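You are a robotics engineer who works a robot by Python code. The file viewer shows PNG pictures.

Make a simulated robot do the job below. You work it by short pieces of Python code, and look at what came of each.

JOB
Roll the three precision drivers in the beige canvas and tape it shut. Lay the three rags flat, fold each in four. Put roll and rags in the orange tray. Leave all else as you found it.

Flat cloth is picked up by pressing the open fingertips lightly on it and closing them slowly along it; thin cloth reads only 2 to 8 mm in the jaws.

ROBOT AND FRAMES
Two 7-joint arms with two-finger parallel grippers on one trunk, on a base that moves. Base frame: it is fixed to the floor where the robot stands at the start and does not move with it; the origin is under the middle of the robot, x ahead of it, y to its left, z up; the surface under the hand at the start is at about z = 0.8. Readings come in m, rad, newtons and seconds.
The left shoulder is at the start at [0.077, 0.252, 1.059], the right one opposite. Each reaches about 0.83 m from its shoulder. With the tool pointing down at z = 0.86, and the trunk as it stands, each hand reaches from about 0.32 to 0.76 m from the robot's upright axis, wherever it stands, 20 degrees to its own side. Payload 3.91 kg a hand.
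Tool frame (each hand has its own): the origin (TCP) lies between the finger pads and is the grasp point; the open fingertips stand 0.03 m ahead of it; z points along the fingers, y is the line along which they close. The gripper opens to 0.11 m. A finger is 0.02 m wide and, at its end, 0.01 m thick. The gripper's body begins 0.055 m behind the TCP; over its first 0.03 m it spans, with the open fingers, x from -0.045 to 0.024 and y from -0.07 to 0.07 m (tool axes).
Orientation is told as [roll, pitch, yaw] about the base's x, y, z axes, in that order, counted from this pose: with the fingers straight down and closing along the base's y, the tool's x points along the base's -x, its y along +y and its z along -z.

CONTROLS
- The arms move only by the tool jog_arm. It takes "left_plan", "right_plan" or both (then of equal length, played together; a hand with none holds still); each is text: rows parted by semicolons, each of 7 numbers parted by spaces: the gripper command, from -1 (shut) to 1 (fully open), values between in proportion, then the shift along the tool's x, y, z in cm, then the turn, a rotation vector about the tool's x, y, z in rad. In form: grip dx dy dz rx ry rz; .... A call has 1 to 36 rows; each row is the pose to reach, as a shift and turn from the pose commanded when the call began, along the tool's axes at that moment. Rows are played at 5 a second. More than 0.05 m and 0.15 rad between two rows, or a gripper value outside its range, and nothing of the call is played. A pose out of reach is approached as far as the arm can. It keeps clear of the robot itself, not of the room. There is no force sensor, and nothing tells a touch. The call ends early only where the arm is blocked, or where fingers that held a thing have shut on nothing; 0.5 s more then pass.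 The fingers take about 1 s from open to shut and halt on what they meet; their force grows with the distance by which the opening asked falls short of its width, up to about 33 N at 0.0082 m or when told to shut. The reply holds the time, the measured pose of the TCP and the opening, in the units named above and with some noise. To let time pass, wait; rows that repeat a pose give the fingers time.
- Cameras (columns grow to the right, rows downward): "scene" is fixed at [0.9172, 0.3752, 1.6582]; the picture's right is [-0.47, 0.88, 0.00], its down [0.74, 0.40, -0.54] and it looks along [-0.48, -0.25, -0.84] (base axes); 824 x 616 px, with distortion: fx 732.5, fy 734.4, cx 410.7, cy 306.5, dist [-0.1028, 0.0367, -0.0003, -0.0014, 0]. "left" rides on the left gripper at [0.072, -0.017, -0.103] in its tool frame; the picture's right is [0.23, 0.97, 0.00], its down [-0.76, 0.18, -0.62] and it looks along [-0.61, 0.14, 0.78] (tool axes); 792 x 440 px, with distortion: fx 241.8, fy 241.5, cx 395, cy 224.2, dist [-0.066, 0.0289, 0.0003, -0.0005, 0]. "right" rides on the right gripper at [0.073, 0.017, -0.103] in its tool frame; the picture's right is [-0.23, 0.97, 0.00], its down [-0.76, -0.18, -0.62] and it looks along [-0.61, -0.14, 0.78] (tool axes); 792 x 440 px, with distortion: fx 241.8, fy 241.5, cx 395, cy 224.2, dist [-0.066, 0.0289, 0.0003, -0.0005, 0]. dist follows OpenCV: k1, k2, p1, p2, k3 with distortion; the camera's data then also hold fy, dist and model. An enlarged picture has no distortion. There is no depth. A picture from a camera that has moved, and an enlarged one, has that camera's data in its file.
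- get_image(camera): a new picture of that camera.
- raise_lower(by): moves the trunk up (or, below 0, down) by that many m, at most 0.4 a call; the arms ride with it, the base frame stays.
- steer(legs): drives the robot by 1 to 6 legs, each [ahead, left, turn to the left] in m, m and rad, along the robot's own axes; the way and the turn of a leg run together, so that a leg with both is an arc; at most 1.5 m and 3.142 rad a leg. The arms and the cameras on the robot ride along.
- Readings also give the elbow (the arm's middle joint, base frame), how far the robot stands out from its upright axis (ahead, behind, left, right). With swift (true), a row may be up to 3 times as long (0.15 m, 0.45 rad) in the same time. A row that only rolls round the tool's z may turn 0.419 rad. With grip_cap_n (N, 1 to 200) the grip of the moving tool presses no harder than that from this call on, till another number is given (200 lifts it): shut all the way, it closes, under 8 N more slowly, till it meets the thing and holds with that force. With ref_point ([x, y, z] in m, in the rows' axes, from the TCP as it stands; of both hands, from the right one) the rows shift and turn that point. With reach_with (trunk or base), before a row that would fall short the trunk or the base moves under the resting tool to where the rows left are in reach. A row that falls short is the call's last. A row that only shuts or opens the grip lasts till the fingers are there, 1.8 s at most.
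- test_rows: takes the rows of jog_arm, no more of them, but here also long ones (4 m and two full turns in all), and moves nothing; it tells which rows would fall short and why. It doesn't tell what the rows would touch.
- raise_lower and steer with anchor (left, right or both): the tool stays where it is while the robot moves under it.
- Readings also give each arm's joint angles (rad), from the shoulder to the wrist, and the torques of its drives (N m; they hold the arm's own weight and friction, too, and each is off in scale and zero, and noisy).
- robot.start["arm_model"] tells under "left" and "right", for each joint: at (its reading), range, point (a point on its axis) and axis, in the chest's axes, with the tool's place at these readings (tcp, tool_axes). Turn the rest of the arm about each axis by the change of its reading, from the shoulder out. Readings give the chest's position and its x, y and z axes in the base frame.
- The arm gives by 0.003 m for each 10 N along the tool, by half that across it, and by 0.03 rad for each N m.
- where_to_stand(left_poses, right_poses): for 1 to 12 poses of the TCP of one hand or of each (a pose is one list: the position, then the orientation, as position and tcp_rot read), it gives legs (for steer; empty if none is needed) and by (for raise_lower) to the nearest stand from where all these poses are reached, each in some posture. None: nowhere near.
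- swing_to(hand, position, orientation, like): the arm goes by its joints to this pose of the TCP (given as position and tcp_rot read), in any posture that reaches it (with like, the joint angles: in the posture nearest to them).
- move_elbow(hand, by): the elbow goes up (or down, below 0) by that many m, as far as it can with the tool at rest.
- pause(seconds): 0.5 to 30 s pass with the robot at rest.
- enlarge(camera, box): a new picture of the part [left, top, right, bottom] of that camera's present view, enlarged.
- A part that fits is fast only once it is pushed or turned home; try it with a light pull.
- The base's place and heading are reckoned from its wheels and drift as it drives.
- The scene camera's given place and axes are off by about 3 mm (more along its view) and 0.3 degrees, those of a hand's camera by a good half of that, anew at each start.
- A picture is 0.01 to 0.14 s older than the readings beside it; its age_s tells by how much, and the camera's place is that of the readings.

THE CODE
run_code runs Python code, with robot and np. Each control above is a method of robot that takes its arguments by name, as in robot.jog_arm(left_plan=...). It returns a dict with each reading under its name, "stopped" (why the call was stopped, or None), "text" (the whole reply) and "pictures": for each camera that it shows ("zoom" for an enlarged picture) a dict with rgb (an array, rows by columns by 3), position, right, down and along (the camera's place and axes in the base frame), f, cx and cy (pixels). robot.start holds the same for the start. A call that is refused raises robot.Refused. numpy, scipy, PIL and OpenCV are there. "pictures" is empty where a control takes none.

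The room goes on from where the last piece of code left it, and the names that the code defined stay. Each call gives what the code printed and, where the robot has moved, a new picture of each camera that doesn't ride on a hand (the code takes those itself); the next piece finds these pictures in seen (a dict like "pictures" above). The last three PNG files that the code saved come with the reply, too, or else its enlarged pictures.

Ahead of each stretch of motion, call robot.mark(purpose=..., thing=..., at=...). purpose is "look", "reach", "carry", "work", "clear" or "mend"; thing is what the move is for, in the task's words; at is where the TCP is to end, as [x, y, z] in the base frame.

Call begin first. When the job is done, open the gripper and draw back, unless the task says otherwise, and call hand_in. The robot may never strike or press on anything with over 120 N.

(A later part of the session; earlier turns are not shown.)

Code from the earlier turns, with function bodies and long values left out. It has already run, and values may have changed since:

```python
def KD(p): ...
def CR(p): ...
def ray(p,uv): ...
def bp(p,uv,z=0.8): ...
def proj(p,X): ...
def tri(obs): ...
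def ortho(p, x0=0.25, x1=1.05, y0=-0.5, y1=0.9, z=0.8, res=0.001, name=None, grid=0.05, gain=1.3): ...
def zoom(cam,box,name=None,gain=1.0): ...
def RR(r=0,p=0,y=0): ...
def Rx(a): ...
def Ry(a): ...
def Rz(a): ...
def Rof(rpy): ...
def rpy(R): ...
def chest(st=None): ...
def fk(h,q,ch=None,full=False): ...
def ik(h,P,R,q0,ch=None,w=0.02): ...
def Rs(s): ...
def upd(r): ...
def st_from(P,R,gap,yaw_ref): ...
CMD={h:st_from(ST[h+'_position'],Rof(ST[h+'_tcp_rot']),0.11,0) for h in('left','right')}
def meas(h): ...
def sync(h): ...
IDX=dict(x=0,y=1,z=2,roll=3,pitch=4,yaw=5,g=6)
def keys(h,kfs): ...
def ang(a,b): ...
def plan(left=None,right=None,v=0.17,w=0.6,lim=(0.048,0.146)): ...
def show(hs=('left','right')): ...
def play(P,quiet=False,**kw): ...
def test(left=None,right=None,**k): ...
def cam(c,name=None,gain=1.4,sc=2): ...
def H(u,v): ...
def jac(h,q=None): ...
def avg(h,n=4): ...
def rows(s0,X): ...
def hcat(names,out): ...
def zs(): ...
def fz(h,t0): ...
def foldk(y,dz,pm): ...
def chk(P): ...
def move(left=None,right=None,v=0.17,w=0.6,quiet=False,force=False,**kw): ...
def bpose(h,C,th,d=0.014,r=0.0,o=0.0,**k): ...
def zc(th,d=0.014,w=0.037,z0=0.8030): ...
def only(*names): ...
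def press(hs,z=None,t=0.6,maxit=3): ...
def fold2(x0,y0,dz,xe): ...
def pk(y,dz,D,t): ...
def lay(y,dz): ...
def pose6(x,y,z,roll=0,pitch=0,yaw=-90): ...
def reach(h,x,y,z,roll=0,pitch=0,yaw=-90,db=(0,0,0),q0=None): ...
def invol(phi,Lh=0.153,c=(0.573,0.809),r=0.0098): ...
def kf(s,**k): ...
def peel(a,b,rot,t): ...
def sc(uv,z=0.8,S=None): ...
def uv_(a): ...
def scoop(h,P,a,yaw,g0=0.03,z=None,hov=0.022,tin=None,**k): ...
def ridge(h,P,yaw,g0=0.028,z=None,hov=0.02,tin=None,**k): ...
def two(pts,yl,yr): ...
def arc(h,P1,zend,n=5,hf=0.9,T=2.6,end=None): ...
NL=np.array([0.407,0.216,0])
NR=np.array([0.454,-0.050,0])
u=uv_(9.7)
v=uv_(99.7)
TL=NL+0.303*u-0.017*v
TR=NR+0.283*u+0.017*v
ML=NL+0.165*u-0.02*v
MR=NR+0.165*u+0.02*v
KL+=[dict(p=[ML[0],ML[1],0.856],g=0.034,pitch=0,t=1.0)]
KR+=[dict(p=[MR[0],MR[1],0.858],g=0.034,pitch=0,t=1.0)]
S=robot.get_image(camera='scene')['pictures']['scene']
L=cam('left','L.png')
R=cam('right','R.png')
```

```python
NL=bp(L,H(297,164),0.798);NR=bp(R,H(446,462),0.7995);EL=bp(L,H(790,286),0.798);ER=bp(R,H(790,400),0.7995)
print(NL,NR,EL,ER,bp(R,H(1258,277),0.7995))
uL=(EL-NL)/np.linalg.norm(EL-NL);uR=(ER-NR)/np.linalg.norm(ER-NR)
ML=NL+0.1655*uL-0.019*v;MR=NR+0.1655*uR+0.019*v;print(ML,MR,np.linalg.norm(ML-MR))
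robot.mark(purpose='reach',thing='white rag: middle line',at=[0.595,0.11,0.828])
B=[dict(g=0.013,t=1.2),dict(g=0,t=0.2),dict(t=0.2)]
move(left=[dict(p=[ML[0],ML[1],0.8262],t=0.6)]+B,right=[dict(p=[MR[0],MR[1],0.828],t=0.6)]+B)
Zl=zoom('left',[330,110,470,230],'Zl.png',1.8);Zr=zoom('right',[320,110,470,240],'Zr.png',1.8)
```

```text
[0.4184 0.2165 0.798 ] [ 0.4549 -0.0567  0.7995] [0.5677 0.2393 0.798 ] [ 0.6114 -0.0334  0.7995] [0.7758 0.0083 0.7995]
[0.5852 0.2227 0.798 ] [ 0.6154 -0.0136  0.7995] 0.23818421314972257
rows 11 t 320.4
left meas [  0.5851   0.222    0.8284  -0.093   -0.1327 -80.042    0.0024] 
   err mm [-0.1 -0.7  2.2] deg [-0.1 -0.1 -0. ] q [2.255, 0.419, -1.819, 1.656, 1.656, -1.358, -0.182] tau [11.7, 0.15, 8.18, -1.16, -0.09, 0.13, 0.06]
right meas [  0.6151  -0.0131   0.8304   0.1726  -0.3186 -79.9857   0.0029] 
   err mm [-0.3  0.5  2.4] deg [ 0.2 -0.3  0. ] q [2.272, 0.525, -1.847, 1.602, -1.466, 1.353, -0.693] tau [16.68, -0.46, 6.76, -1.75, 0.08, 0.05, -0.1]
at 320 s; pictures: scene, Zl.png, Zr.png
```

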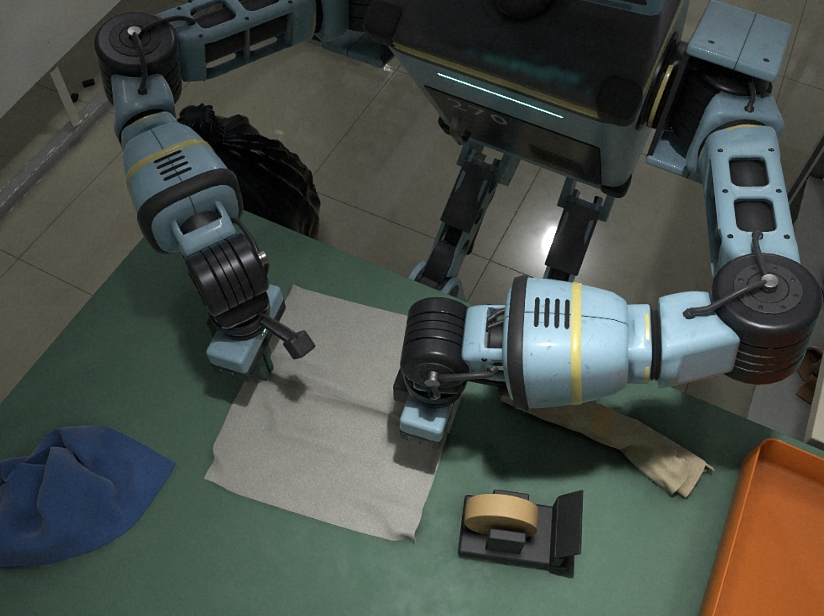

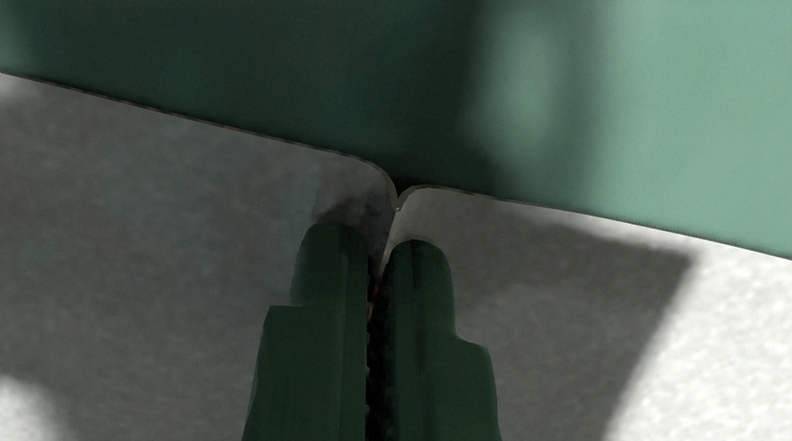

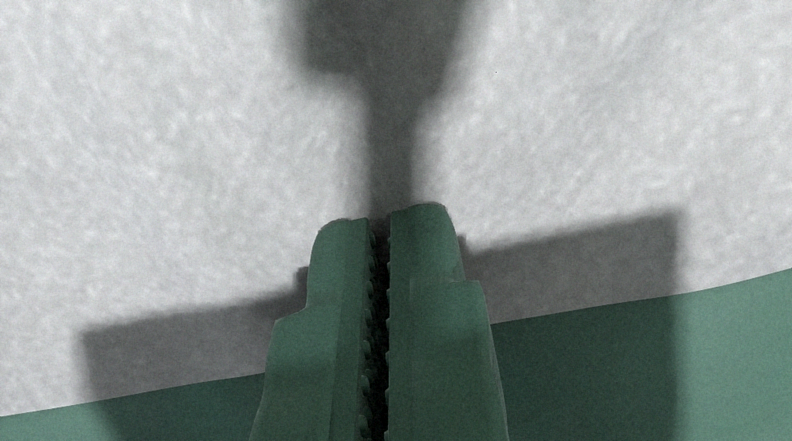

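```python
def two(pts,yl,yr,yawl=-90,yawr=-90):
    KL=[];KR=[]
    for (x,z,p,t) in pts:
        KL.append(dict(tip=[x,yl,z-0.0018],pitch=p,roll=0,yaw=yawl,t=t));KR.append(dict(tip=[x,yr,z],pitch=p,roll=0,yaw=yawr,t=t))
    return KL,KR
robot.mark(purpose='work',thing='white rag: fold in half',at=[0.49,0.10,0.833])
KL,KR=two([(0.70,0.972,-12,0.9)],0.219,-0.019)
move(left=[dict(dz=0.11,dx=0.012,t=0.8)]+KL,right=[dict(dz=0.11,dx=0.004,t=0.8)]+KR)
L=cam('left','L.png');R=cam('right','R.png')
```

```text
rows 9 t 322.7
left meas [  0.6945   0.2189   0.9997  -0.1385 -12.0892 -90.0995   0.0024] 
   err mm [ 0.7 -0.1  0.2] deg [-0.1 -0.1 -0.1] q [2.468, 0.279, -1.693, 1.222, 1.705, -1.52, -0.641] tau [13.77, 1.4, 8.56, -1.99, -0.22, 0.18, 0.02]
right meas [  0.6935  -0.0198   1.0012   0.0978 -11.975  -90.0912   0.0019] 
   err mm [-0.3 -0.8 -0.1] deg [ 0.1  0.  -0.1] q [2.505, 0.442, -1.744, 1.323, -1.412, 1.501, -0.703] tau [19.19, 0.01, 7.45, -2.87, -0.2, -0.08, -0.04]
at 324 s; pictures: scene, L.png, R.png
```

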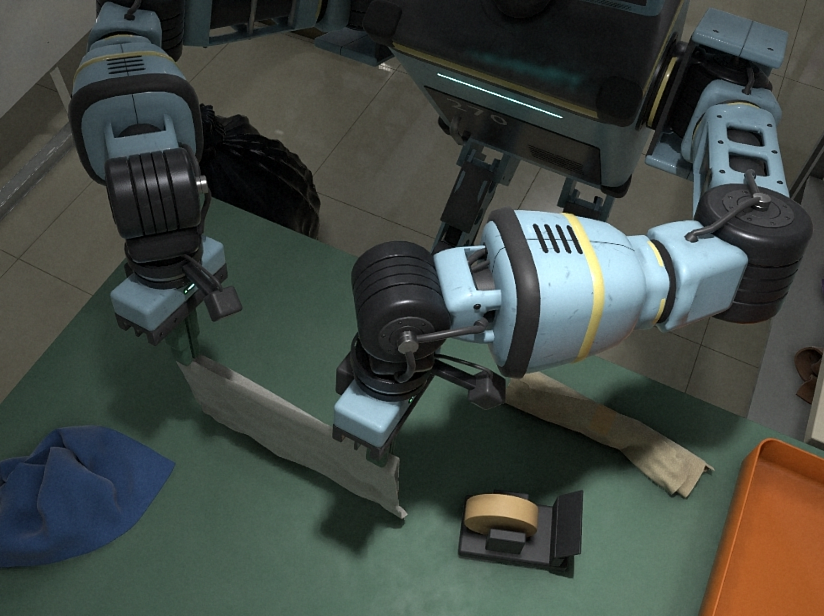

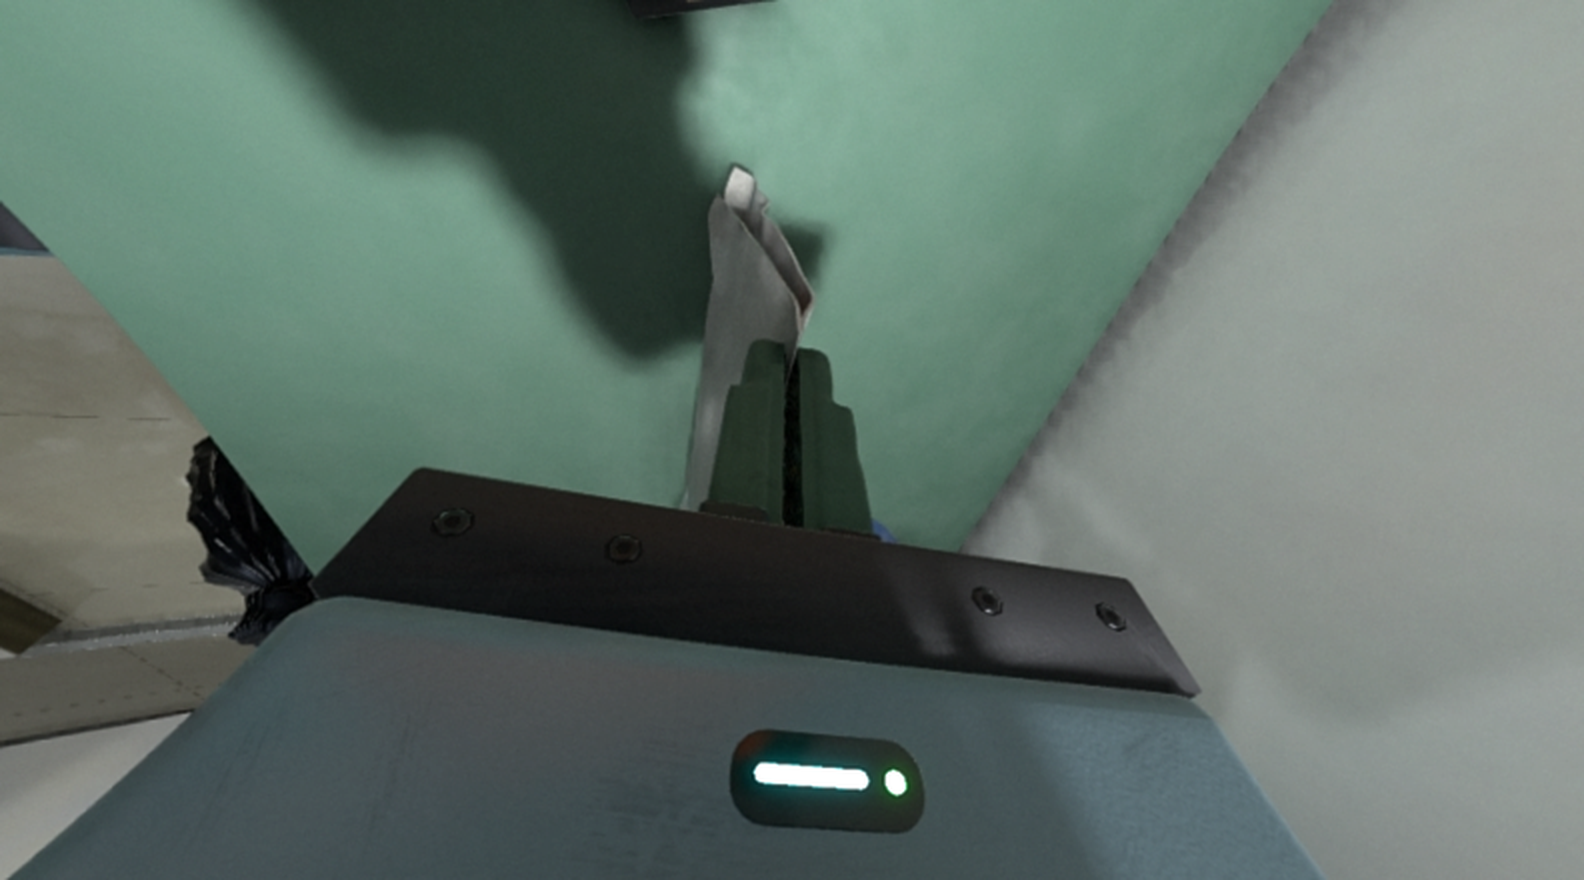

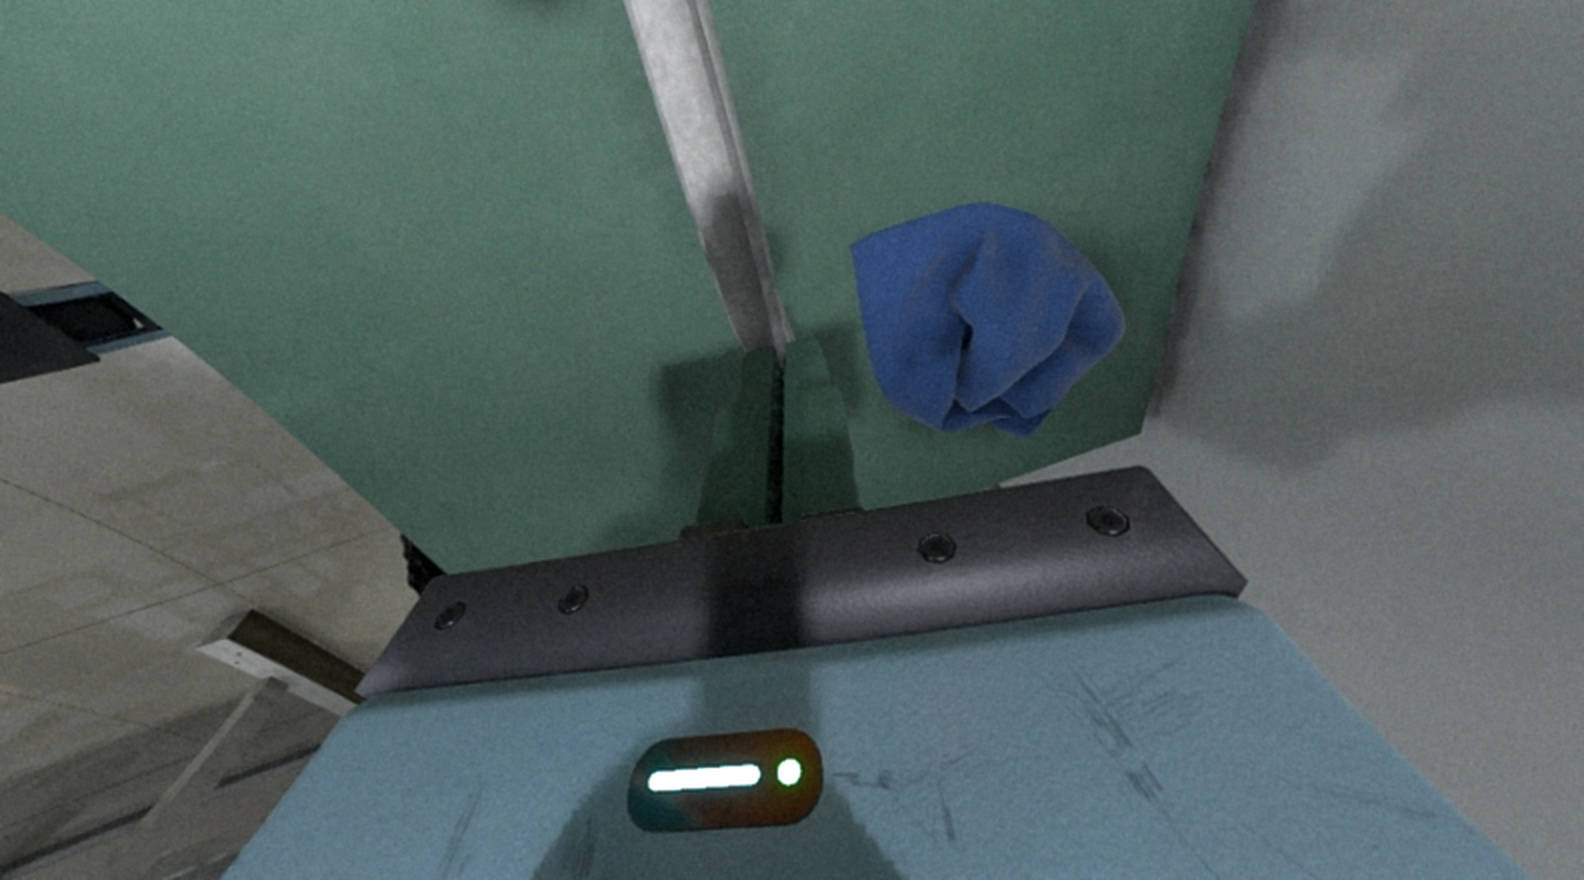

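```python
KL,KR=two([(0.665,0.945,-16,0.5),(0.575,0.855,-26,0.8),(0.53,0.818,-33,0.5),(0.508,0.809,-36,0.4)],0.219,-0.019)
move(left=KL,right=KR,quiet=True)
robot.mark(purpose='clear',thing='white rag: folded in half',at=[0.47,0.10,0.88])
rel=[dict(dx=-0.004,dz=0.001,g=0.015,t=0.4),dict(dx=-0.016,dz=0.003,pitch=-30,t=0.4),dict(dz=0.04,pitch=-15,g=0.034,t=0.6)]
move(left=rel,right=rel)
S=robot.get_image(camera='scene')['pictures']['scene']
ortho(S,0.42,0.72,-0.10,0.30,0.801,0.0005,'O.png',0.02,1.3)
L=cam('left','L.png');R=cam('right','R.png')
```

```text
rows 7 t 329.1
left meas [  0.4704   0.2187   0.8756   0.1631 -14.897  -90.0555   0.0343] 
   err mm [ 0.  -0.3  0.1] deg [ 0.2  0.1 -0.1] q [2.414, 0.501, -1.81, 2.257, 1.428, -1.388, 0.195] tau [10.59, -0.51, 8.97, -1.21, -0.11, -0.15, 0.07]
right meas [  0.4702  -0.0191   0.8775   0.2292 -15.0125 -90.2515   0.0343] 
   err mm [-0.2 -0.1  0.2] deg [ 0.2 -0.  -0.3] q [2.47, 0.731, -1.878, 2.361, -1.728, 1.347, 0.075] tau [13.36, -1.59, 6.91, -1.82, -0.06, -0.01, -0.05]
at 329 s; pictures: scene, O.png, L.png, R.png
```

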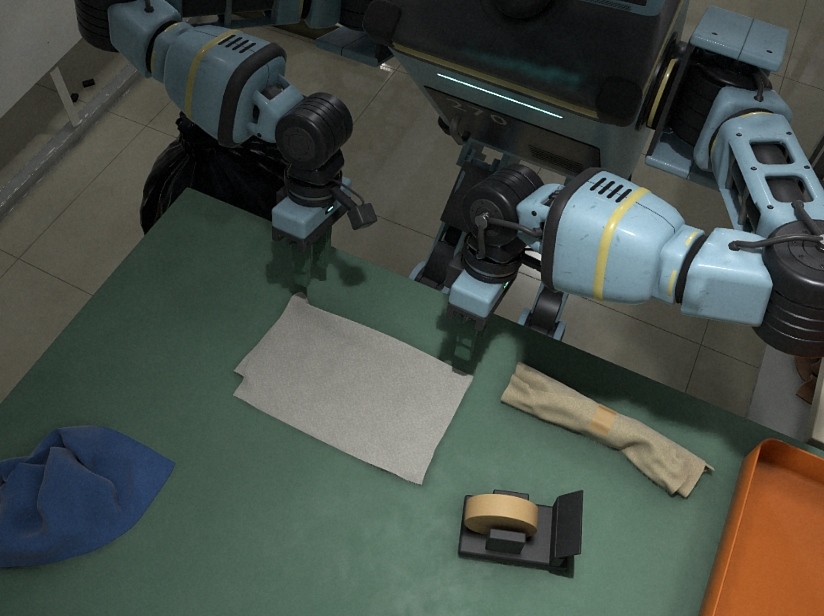

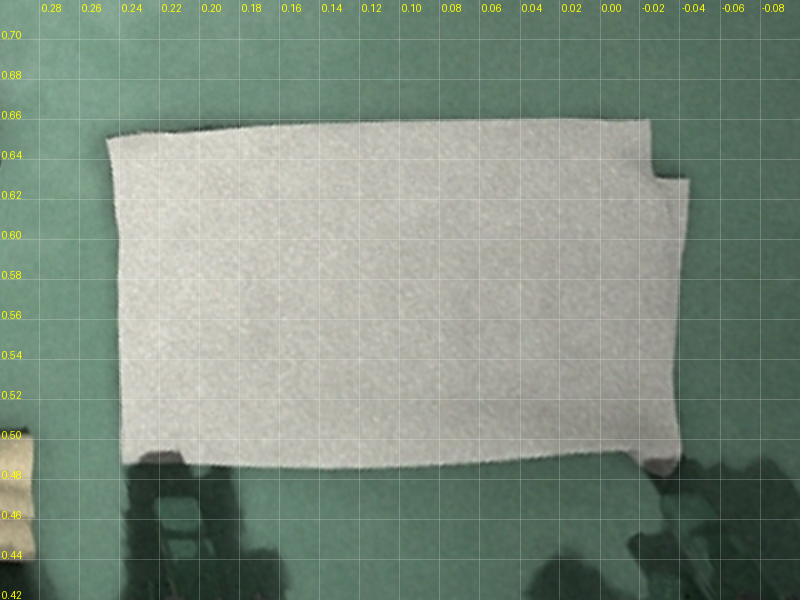

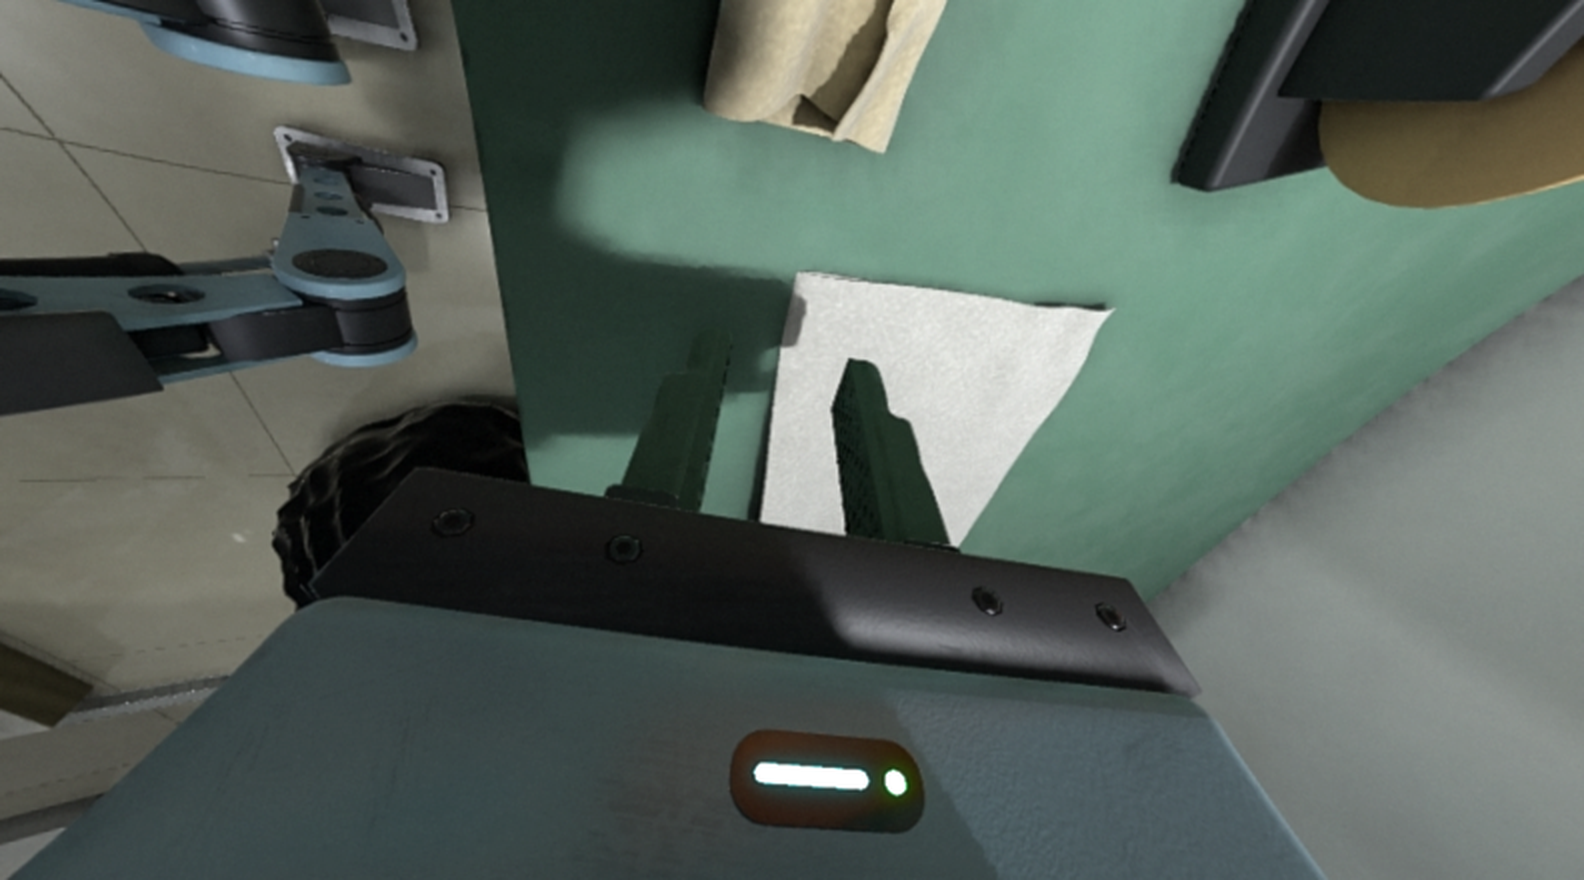

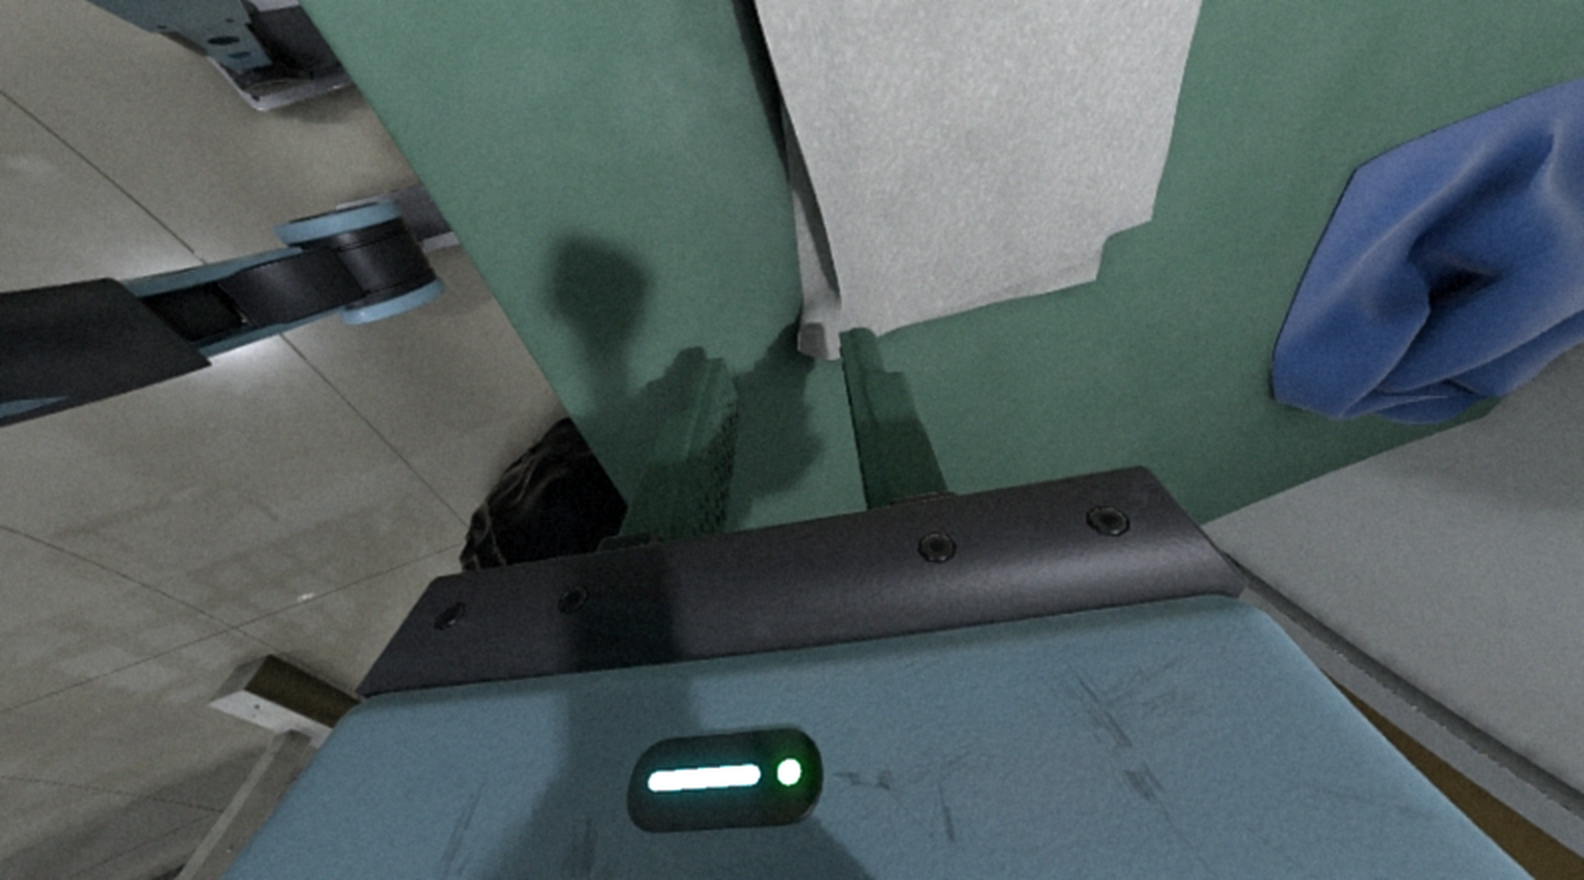

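```python
Zl=zoom('left',[380,110,580,200],'Zl.png',1.0);Zr=zoom('right',[370,20,600,200],'Zr.png',1.3);Zs=zoom('scene',[215,275,490,495],'Zs.png',1.5)
```

```text
at 329 s; pictures: Zl.png, Zr.png, Zs.png
```

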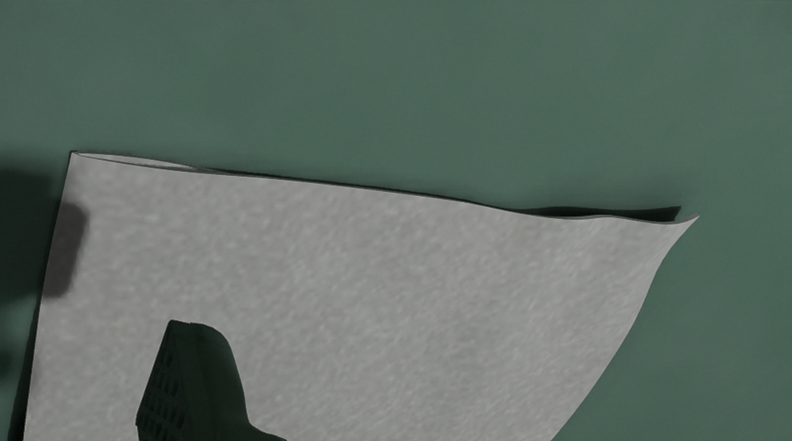

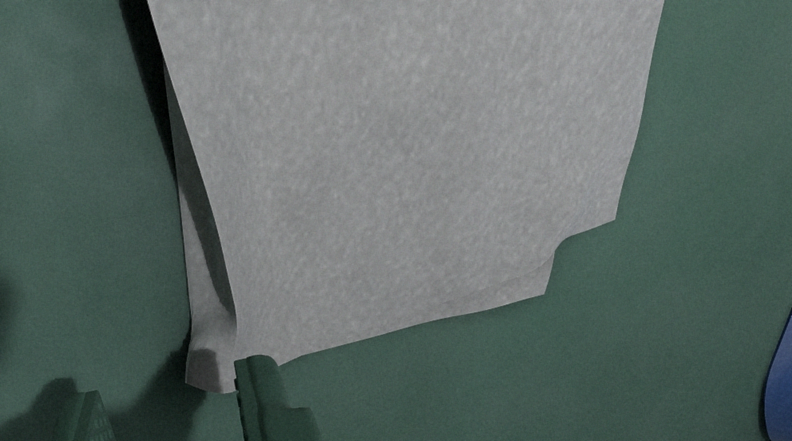

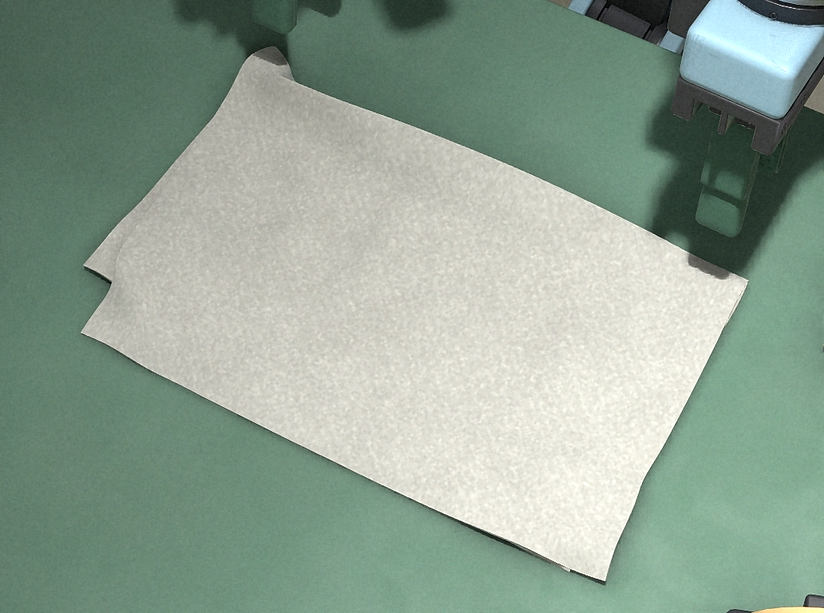

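```python
KL=[dict(p=[0.58,0.205,0.885],pitch=-3,yaw=-135,g=0.038),dict(p=[0.628,0.096,0.852],pitch=2,yaw=-180)]
KR=[dict(p=[0.485,0.02,0.88],pitch=-10,yaw=-45,g=0.038),dict(p=[0.506,0.094,0.854],pitch=-6,yaw=0)]
test(left=KL,right=KR)
def rollpath(pts,xl,xr,pl=2,pr=-6):
    KL=[];KR=[]
    for (y,z,ro,t) in pts:
        KL.append(dict(tip=[xl,y,z-0.0018],roll=ro,pitch=pl,t=t));KR.append(dict(tip=[xr,y-0.002,z],roll=ro,pitch=pr,t=t))
    return KL,KR
a,b=rollpath([(0.095,0.9,0,0.8),(-0.01,0.945,-8,0.8),(0.02,0.92,-14,0.4),(0.095,0.848,-26,0.7),(0.13,0.818,-33,0.4),(0.15,0.809,-36,0.4)],0.627,0.509)
test(left=KL+a,right=KR+b)
```

```text
14 rows: every row is in reach
33 rows: left hand would fall short: row 22, 23 (row 22: the arm would meet the robot's body; short by 0.024 m and 0.035 rad; another posture of the arm reaches the last pose; with reach_with the robot looks for a place from which the rows are in reach)
at 329 s; pictures: scene
```

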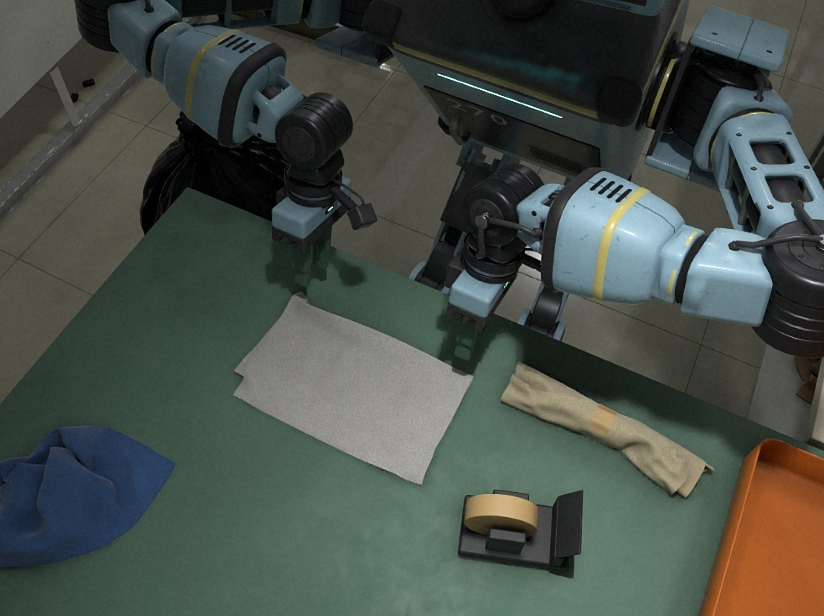

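```python
for pr,y0 in((-14,0.0),(-20,0.0),(-16,0.02)):
    a,b=rollpath([(0.095,0.9,0,0.8),(y0,0.945,-10,0.8),(y0+0.03,0.92,-15,0.4),(y0+0.10,0.848,-26,0.7),(y0+0.135,0.818,-32,0.4),(y0+0.155,0.809,-35,0.4)],0.627,0.509,pl=3,pr=pr)
    test(left=KL+a,right=KR+b)
```

```text
33 rows: left hand would fall short: row 22, 23 (row 22: the arm would meet the robot's body; short by 0.008 m and 0.017 rad; another posture of the arm reaches the last pose; with reach_with the robot looks for a place from which the rows are in reach)
33 rows: left hand would fall short: row 22, 23 (row 22: the arm would meet the robot's body; short by 0.008 m and 0.017 rad; another posture of the arm reaches the last pose; with reach_with the robot looks for a place from which the rows are in reach)
33 rows: right hand would fall short: row 33 (row 33: the arm would meet the robot's body; short by 0.007 m and 0.017 rad; no clear posture reaches the last pose from here; it does with the base 0.1 m ahead and 0.0 to the left and the trunk moved by 0.15; with reach_with the robot looks for a place from which the rows are in reach)
at 329 s; pictures: scene
```

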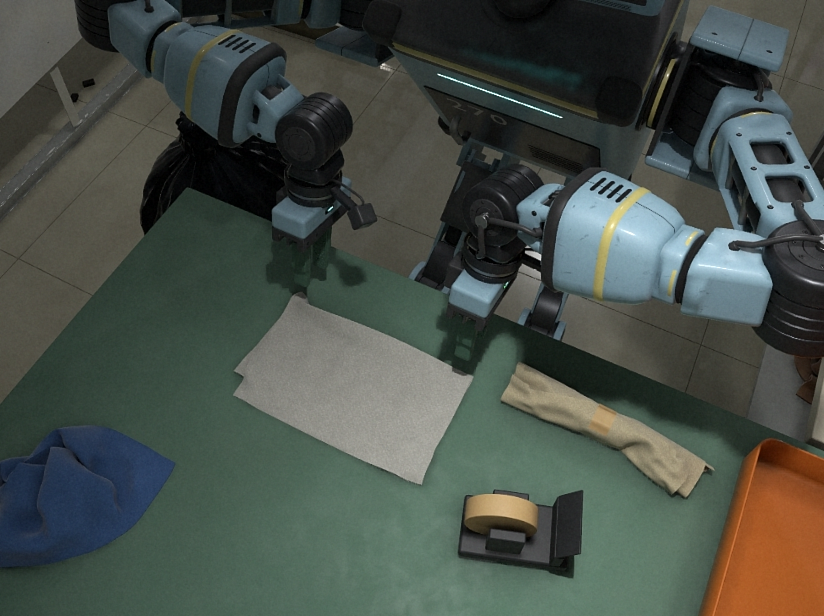

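```python
def rollpath(pts,xl,xr,pl=2,pr=-6,fr=0.65):
    KL=[];KR=[]
    for (y,z,ro,t) in pts:
        KL.append(dict(tip=[xl,y,z-0.0018],roll=ro,pitch=pl,t=t));KR.append(dict(tip=[xr,y-0.002,z],roll=ro*fr,pitch=pr,t=t))
    return KL,KR
y0=0.015
P2=[(0.085,0.89,0,0.7),(y0,0.94,-14,0.7),(y0+0.03,0.918,-18,0.4),(y0+0.10,0.848,-27,0.7),(y0+0.135,0.818,-32,0.4),(y0+0.155,0.809,-35,0.4)]
a,b=rollpath(P2,0.627,0.509,pl=2,pr=-8)
test(left=KL+a,right=KR+b)
robot.mark(purpose='reach',thing='white rag: middle line of the half',at=[0.567,0.095,0.828])
move(left=KL,right=KR)
L=cam('left','L.png');R=cam('right','R.png')
```

```text
33 rows: every row is in reach
rows 14 t 332.2
left meas [   0.6284    0.0959    0.8519    0.1112    2.1201 -179.9088    0.0374] 
   err mm [ 0.4 -0.1 -0.1] deg [0.1 0.1 0.1] q [2.211, -0.002, -1.721, 1.11, 1.731, -1.485, -2.044] tau [13.94, 0.76, 8.24, -1.04, 0.01, 0.11, 0.05]
right meas [ 0.5059  0.0938  0.8544  0.     -5.7296  0.      0.0372] 
   err mm [-0.1 -0.2  0.4] deg [0.  0.3 0. ] q [2.372, 0.346, -1.84, 1.953, -1.543, 1.318, -1.552] tau [16.18, 0.62, 7.94, -2.02, -0.04, 0.03, -0.05]
at 332 s; pictures: scene, L.png, R.png
```

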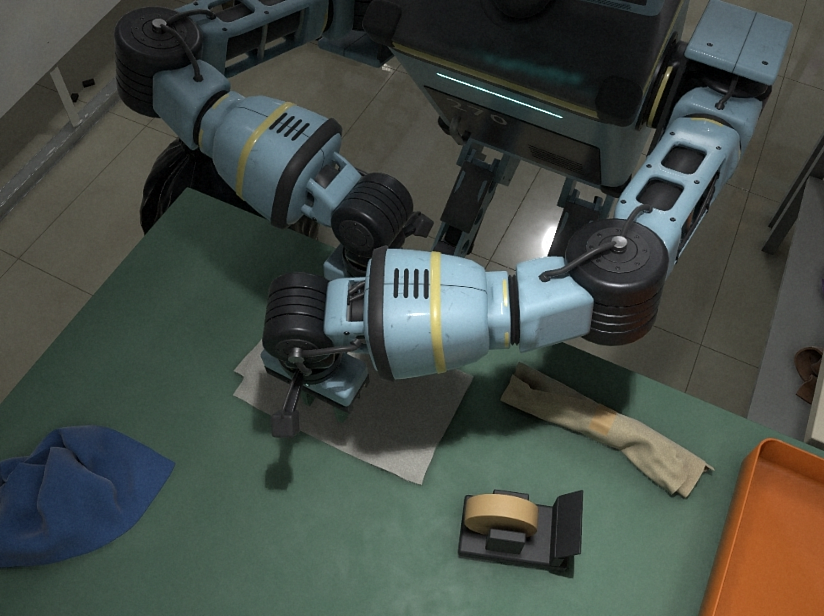

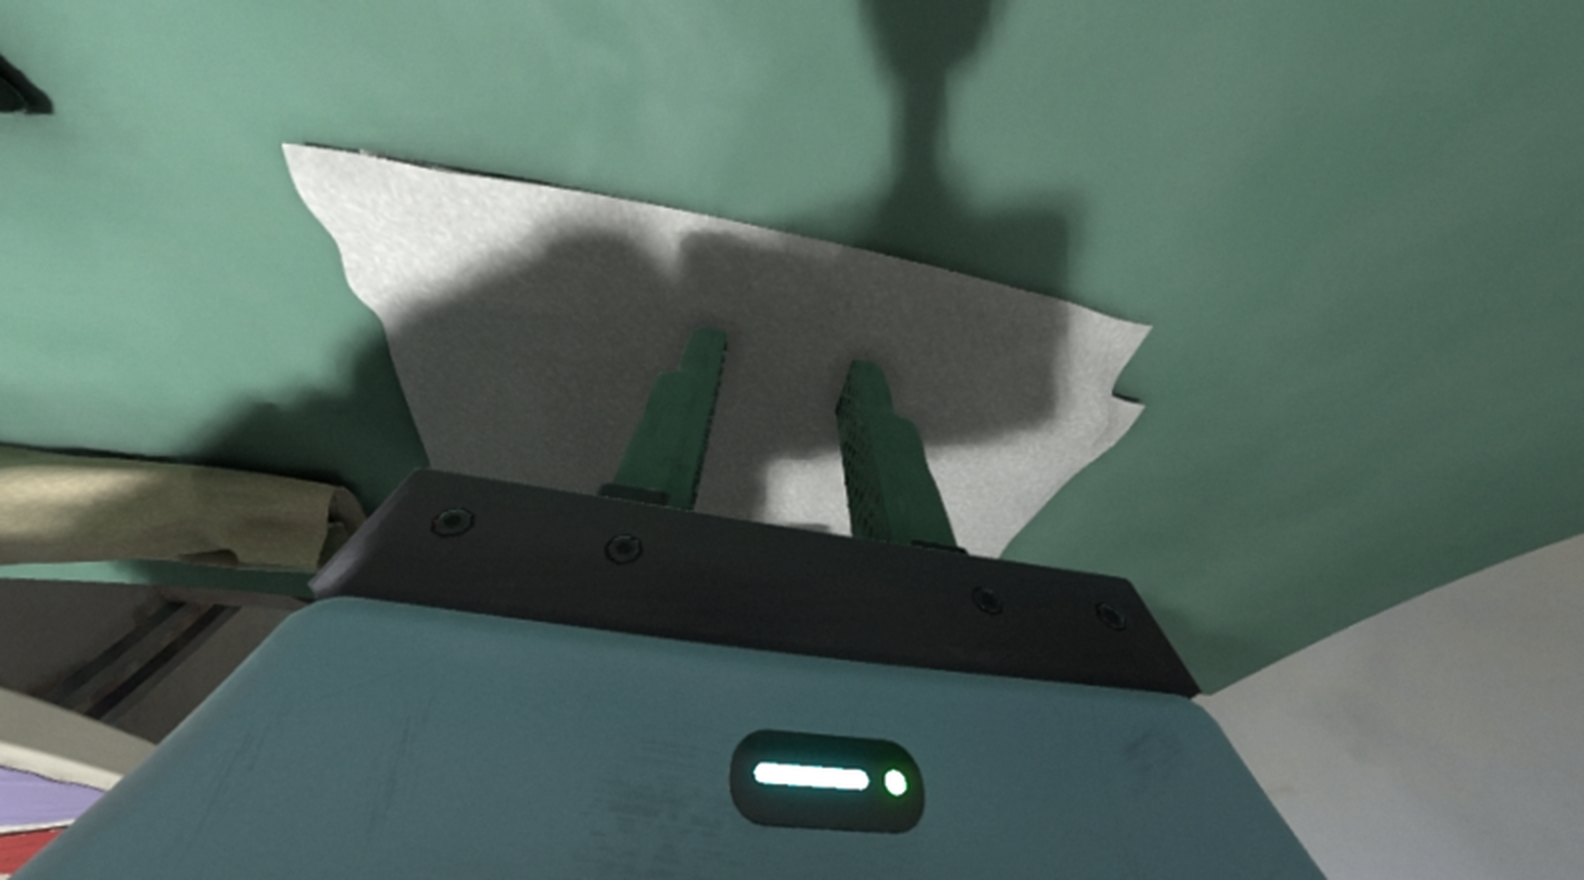

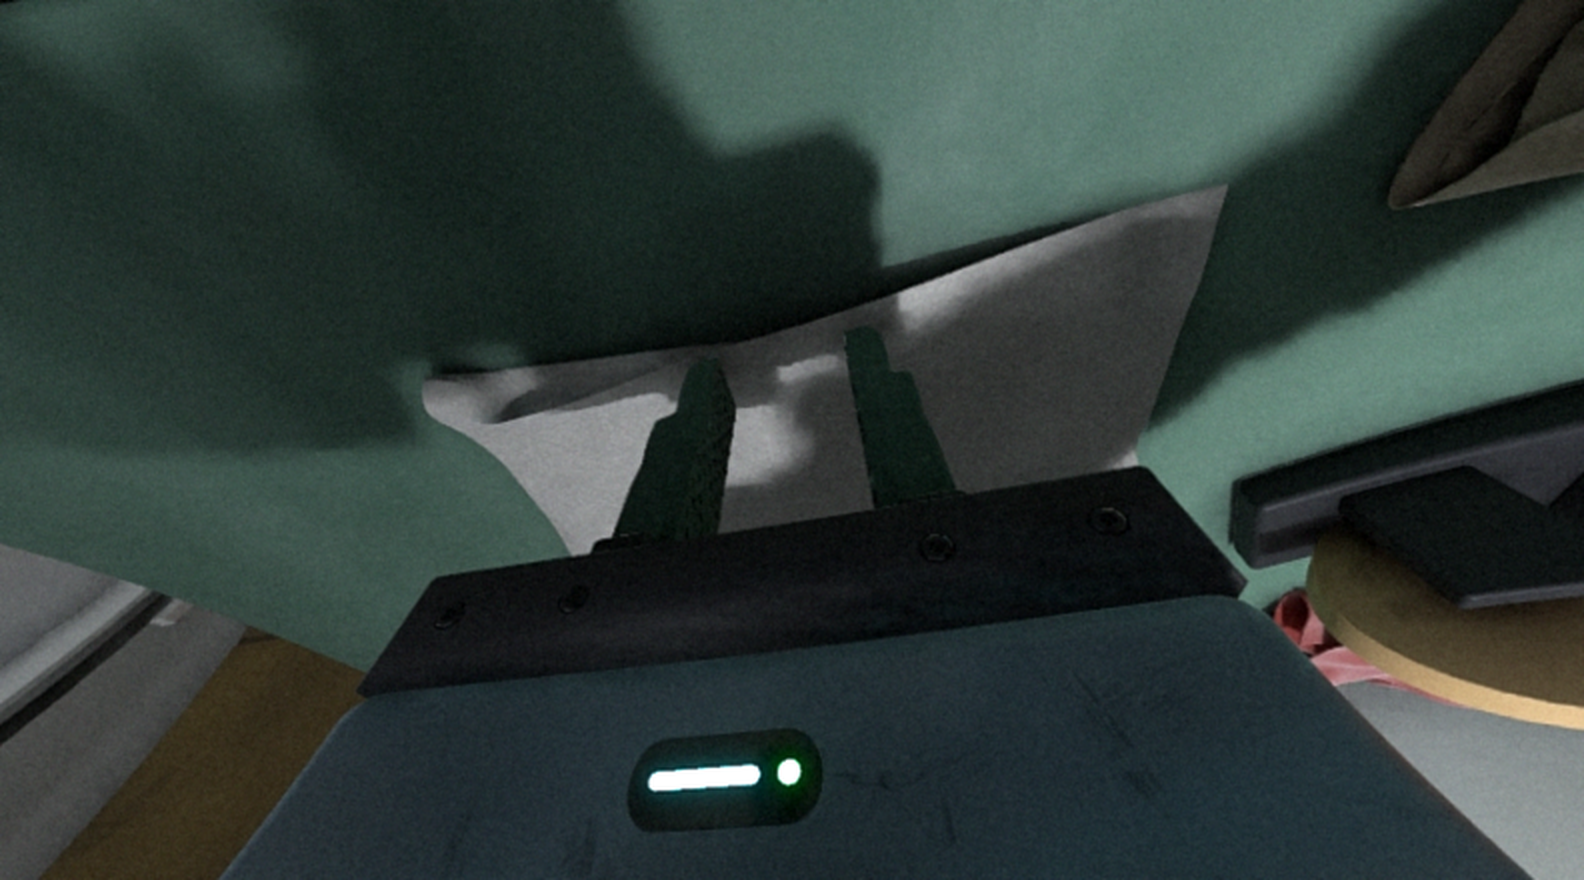

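```python
B=[dict(g=0.013,t=1.4),dict(g=0,t=0.2),dict(t=0.2)]
move(left=[dict(p=[0.629,0.096,0.8268],pitch=1,t=0.6)]+B,right=[dict(p=[0.512,0.094,0.8288],pitch=-3,t=0.6)]+B)
a,b=rollpath(P2,0.6285,0.5135,pl=2,pr=-8)
robot.mark(purpose='work',thing='white rag: second fold',at=[0.57,0.185,0.834])
move(left=a[:2],right=b[:2])
L=cam('left','L.png');R=cam('right','R.png')
```

```text
rows 12 t 345.4
left meas [   0.6288    0.0952    0.8292   -0.2876    0.6871 -179.9088    0.0053] 
   err mm [-0.2 -0.8  2.4] deg [-0.3 -0.3  0.1] q [2.173, 0.005, -1.733, 1.131, 1.681, -1.436, -2.025] tau [12.03, 0.23, 6.46, -0.93, 0.09, -0.12, 0.04]
right meas [ 0.5117  0.094   0.8313  0.1783 -3.2082  0.1144  0.0048] 
   err mm [-0.3  0.   2.5] deg [ 0.2 -0.2  0.1] q [2.316, 0.339, -1.855, 1.899, -1.545, 1.3, -1.6] tau [14.78, -0.18, 6.48, -1.46, 0.21, 0.0, -0.09]
rows 8 t 347.5
left meas [   0.629     0.022     0.9681  -14.1488    2.0283 -180.094     0.0053] 
   err mm [-0.5 -0.3  0.8] deg [-0.1  0.  -0.1] q [2.334, -0.108, -1.548, 0.939, 1.873, -1.482, -2.08] tau [13.57, 2.53, 8.12, -1.17, 0.13, 0.44, 0.05]
right meas [ 0.5089  0.0175  0.9702 -9.0939 -8.0969  0.1149  0.0046] 
   err mm [-0.5 -0.2  0.9] deg [ 0.  -0.1  0.1] q [2.608, 0.499, -1.759, 2.002, -1.344, 1.585, -1.682] tau [15.1, -0.68, 7.21, -3.62, 0.02, 0.24, -0.09]
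at 348 s; pictures: scene, L.png, R.png
```

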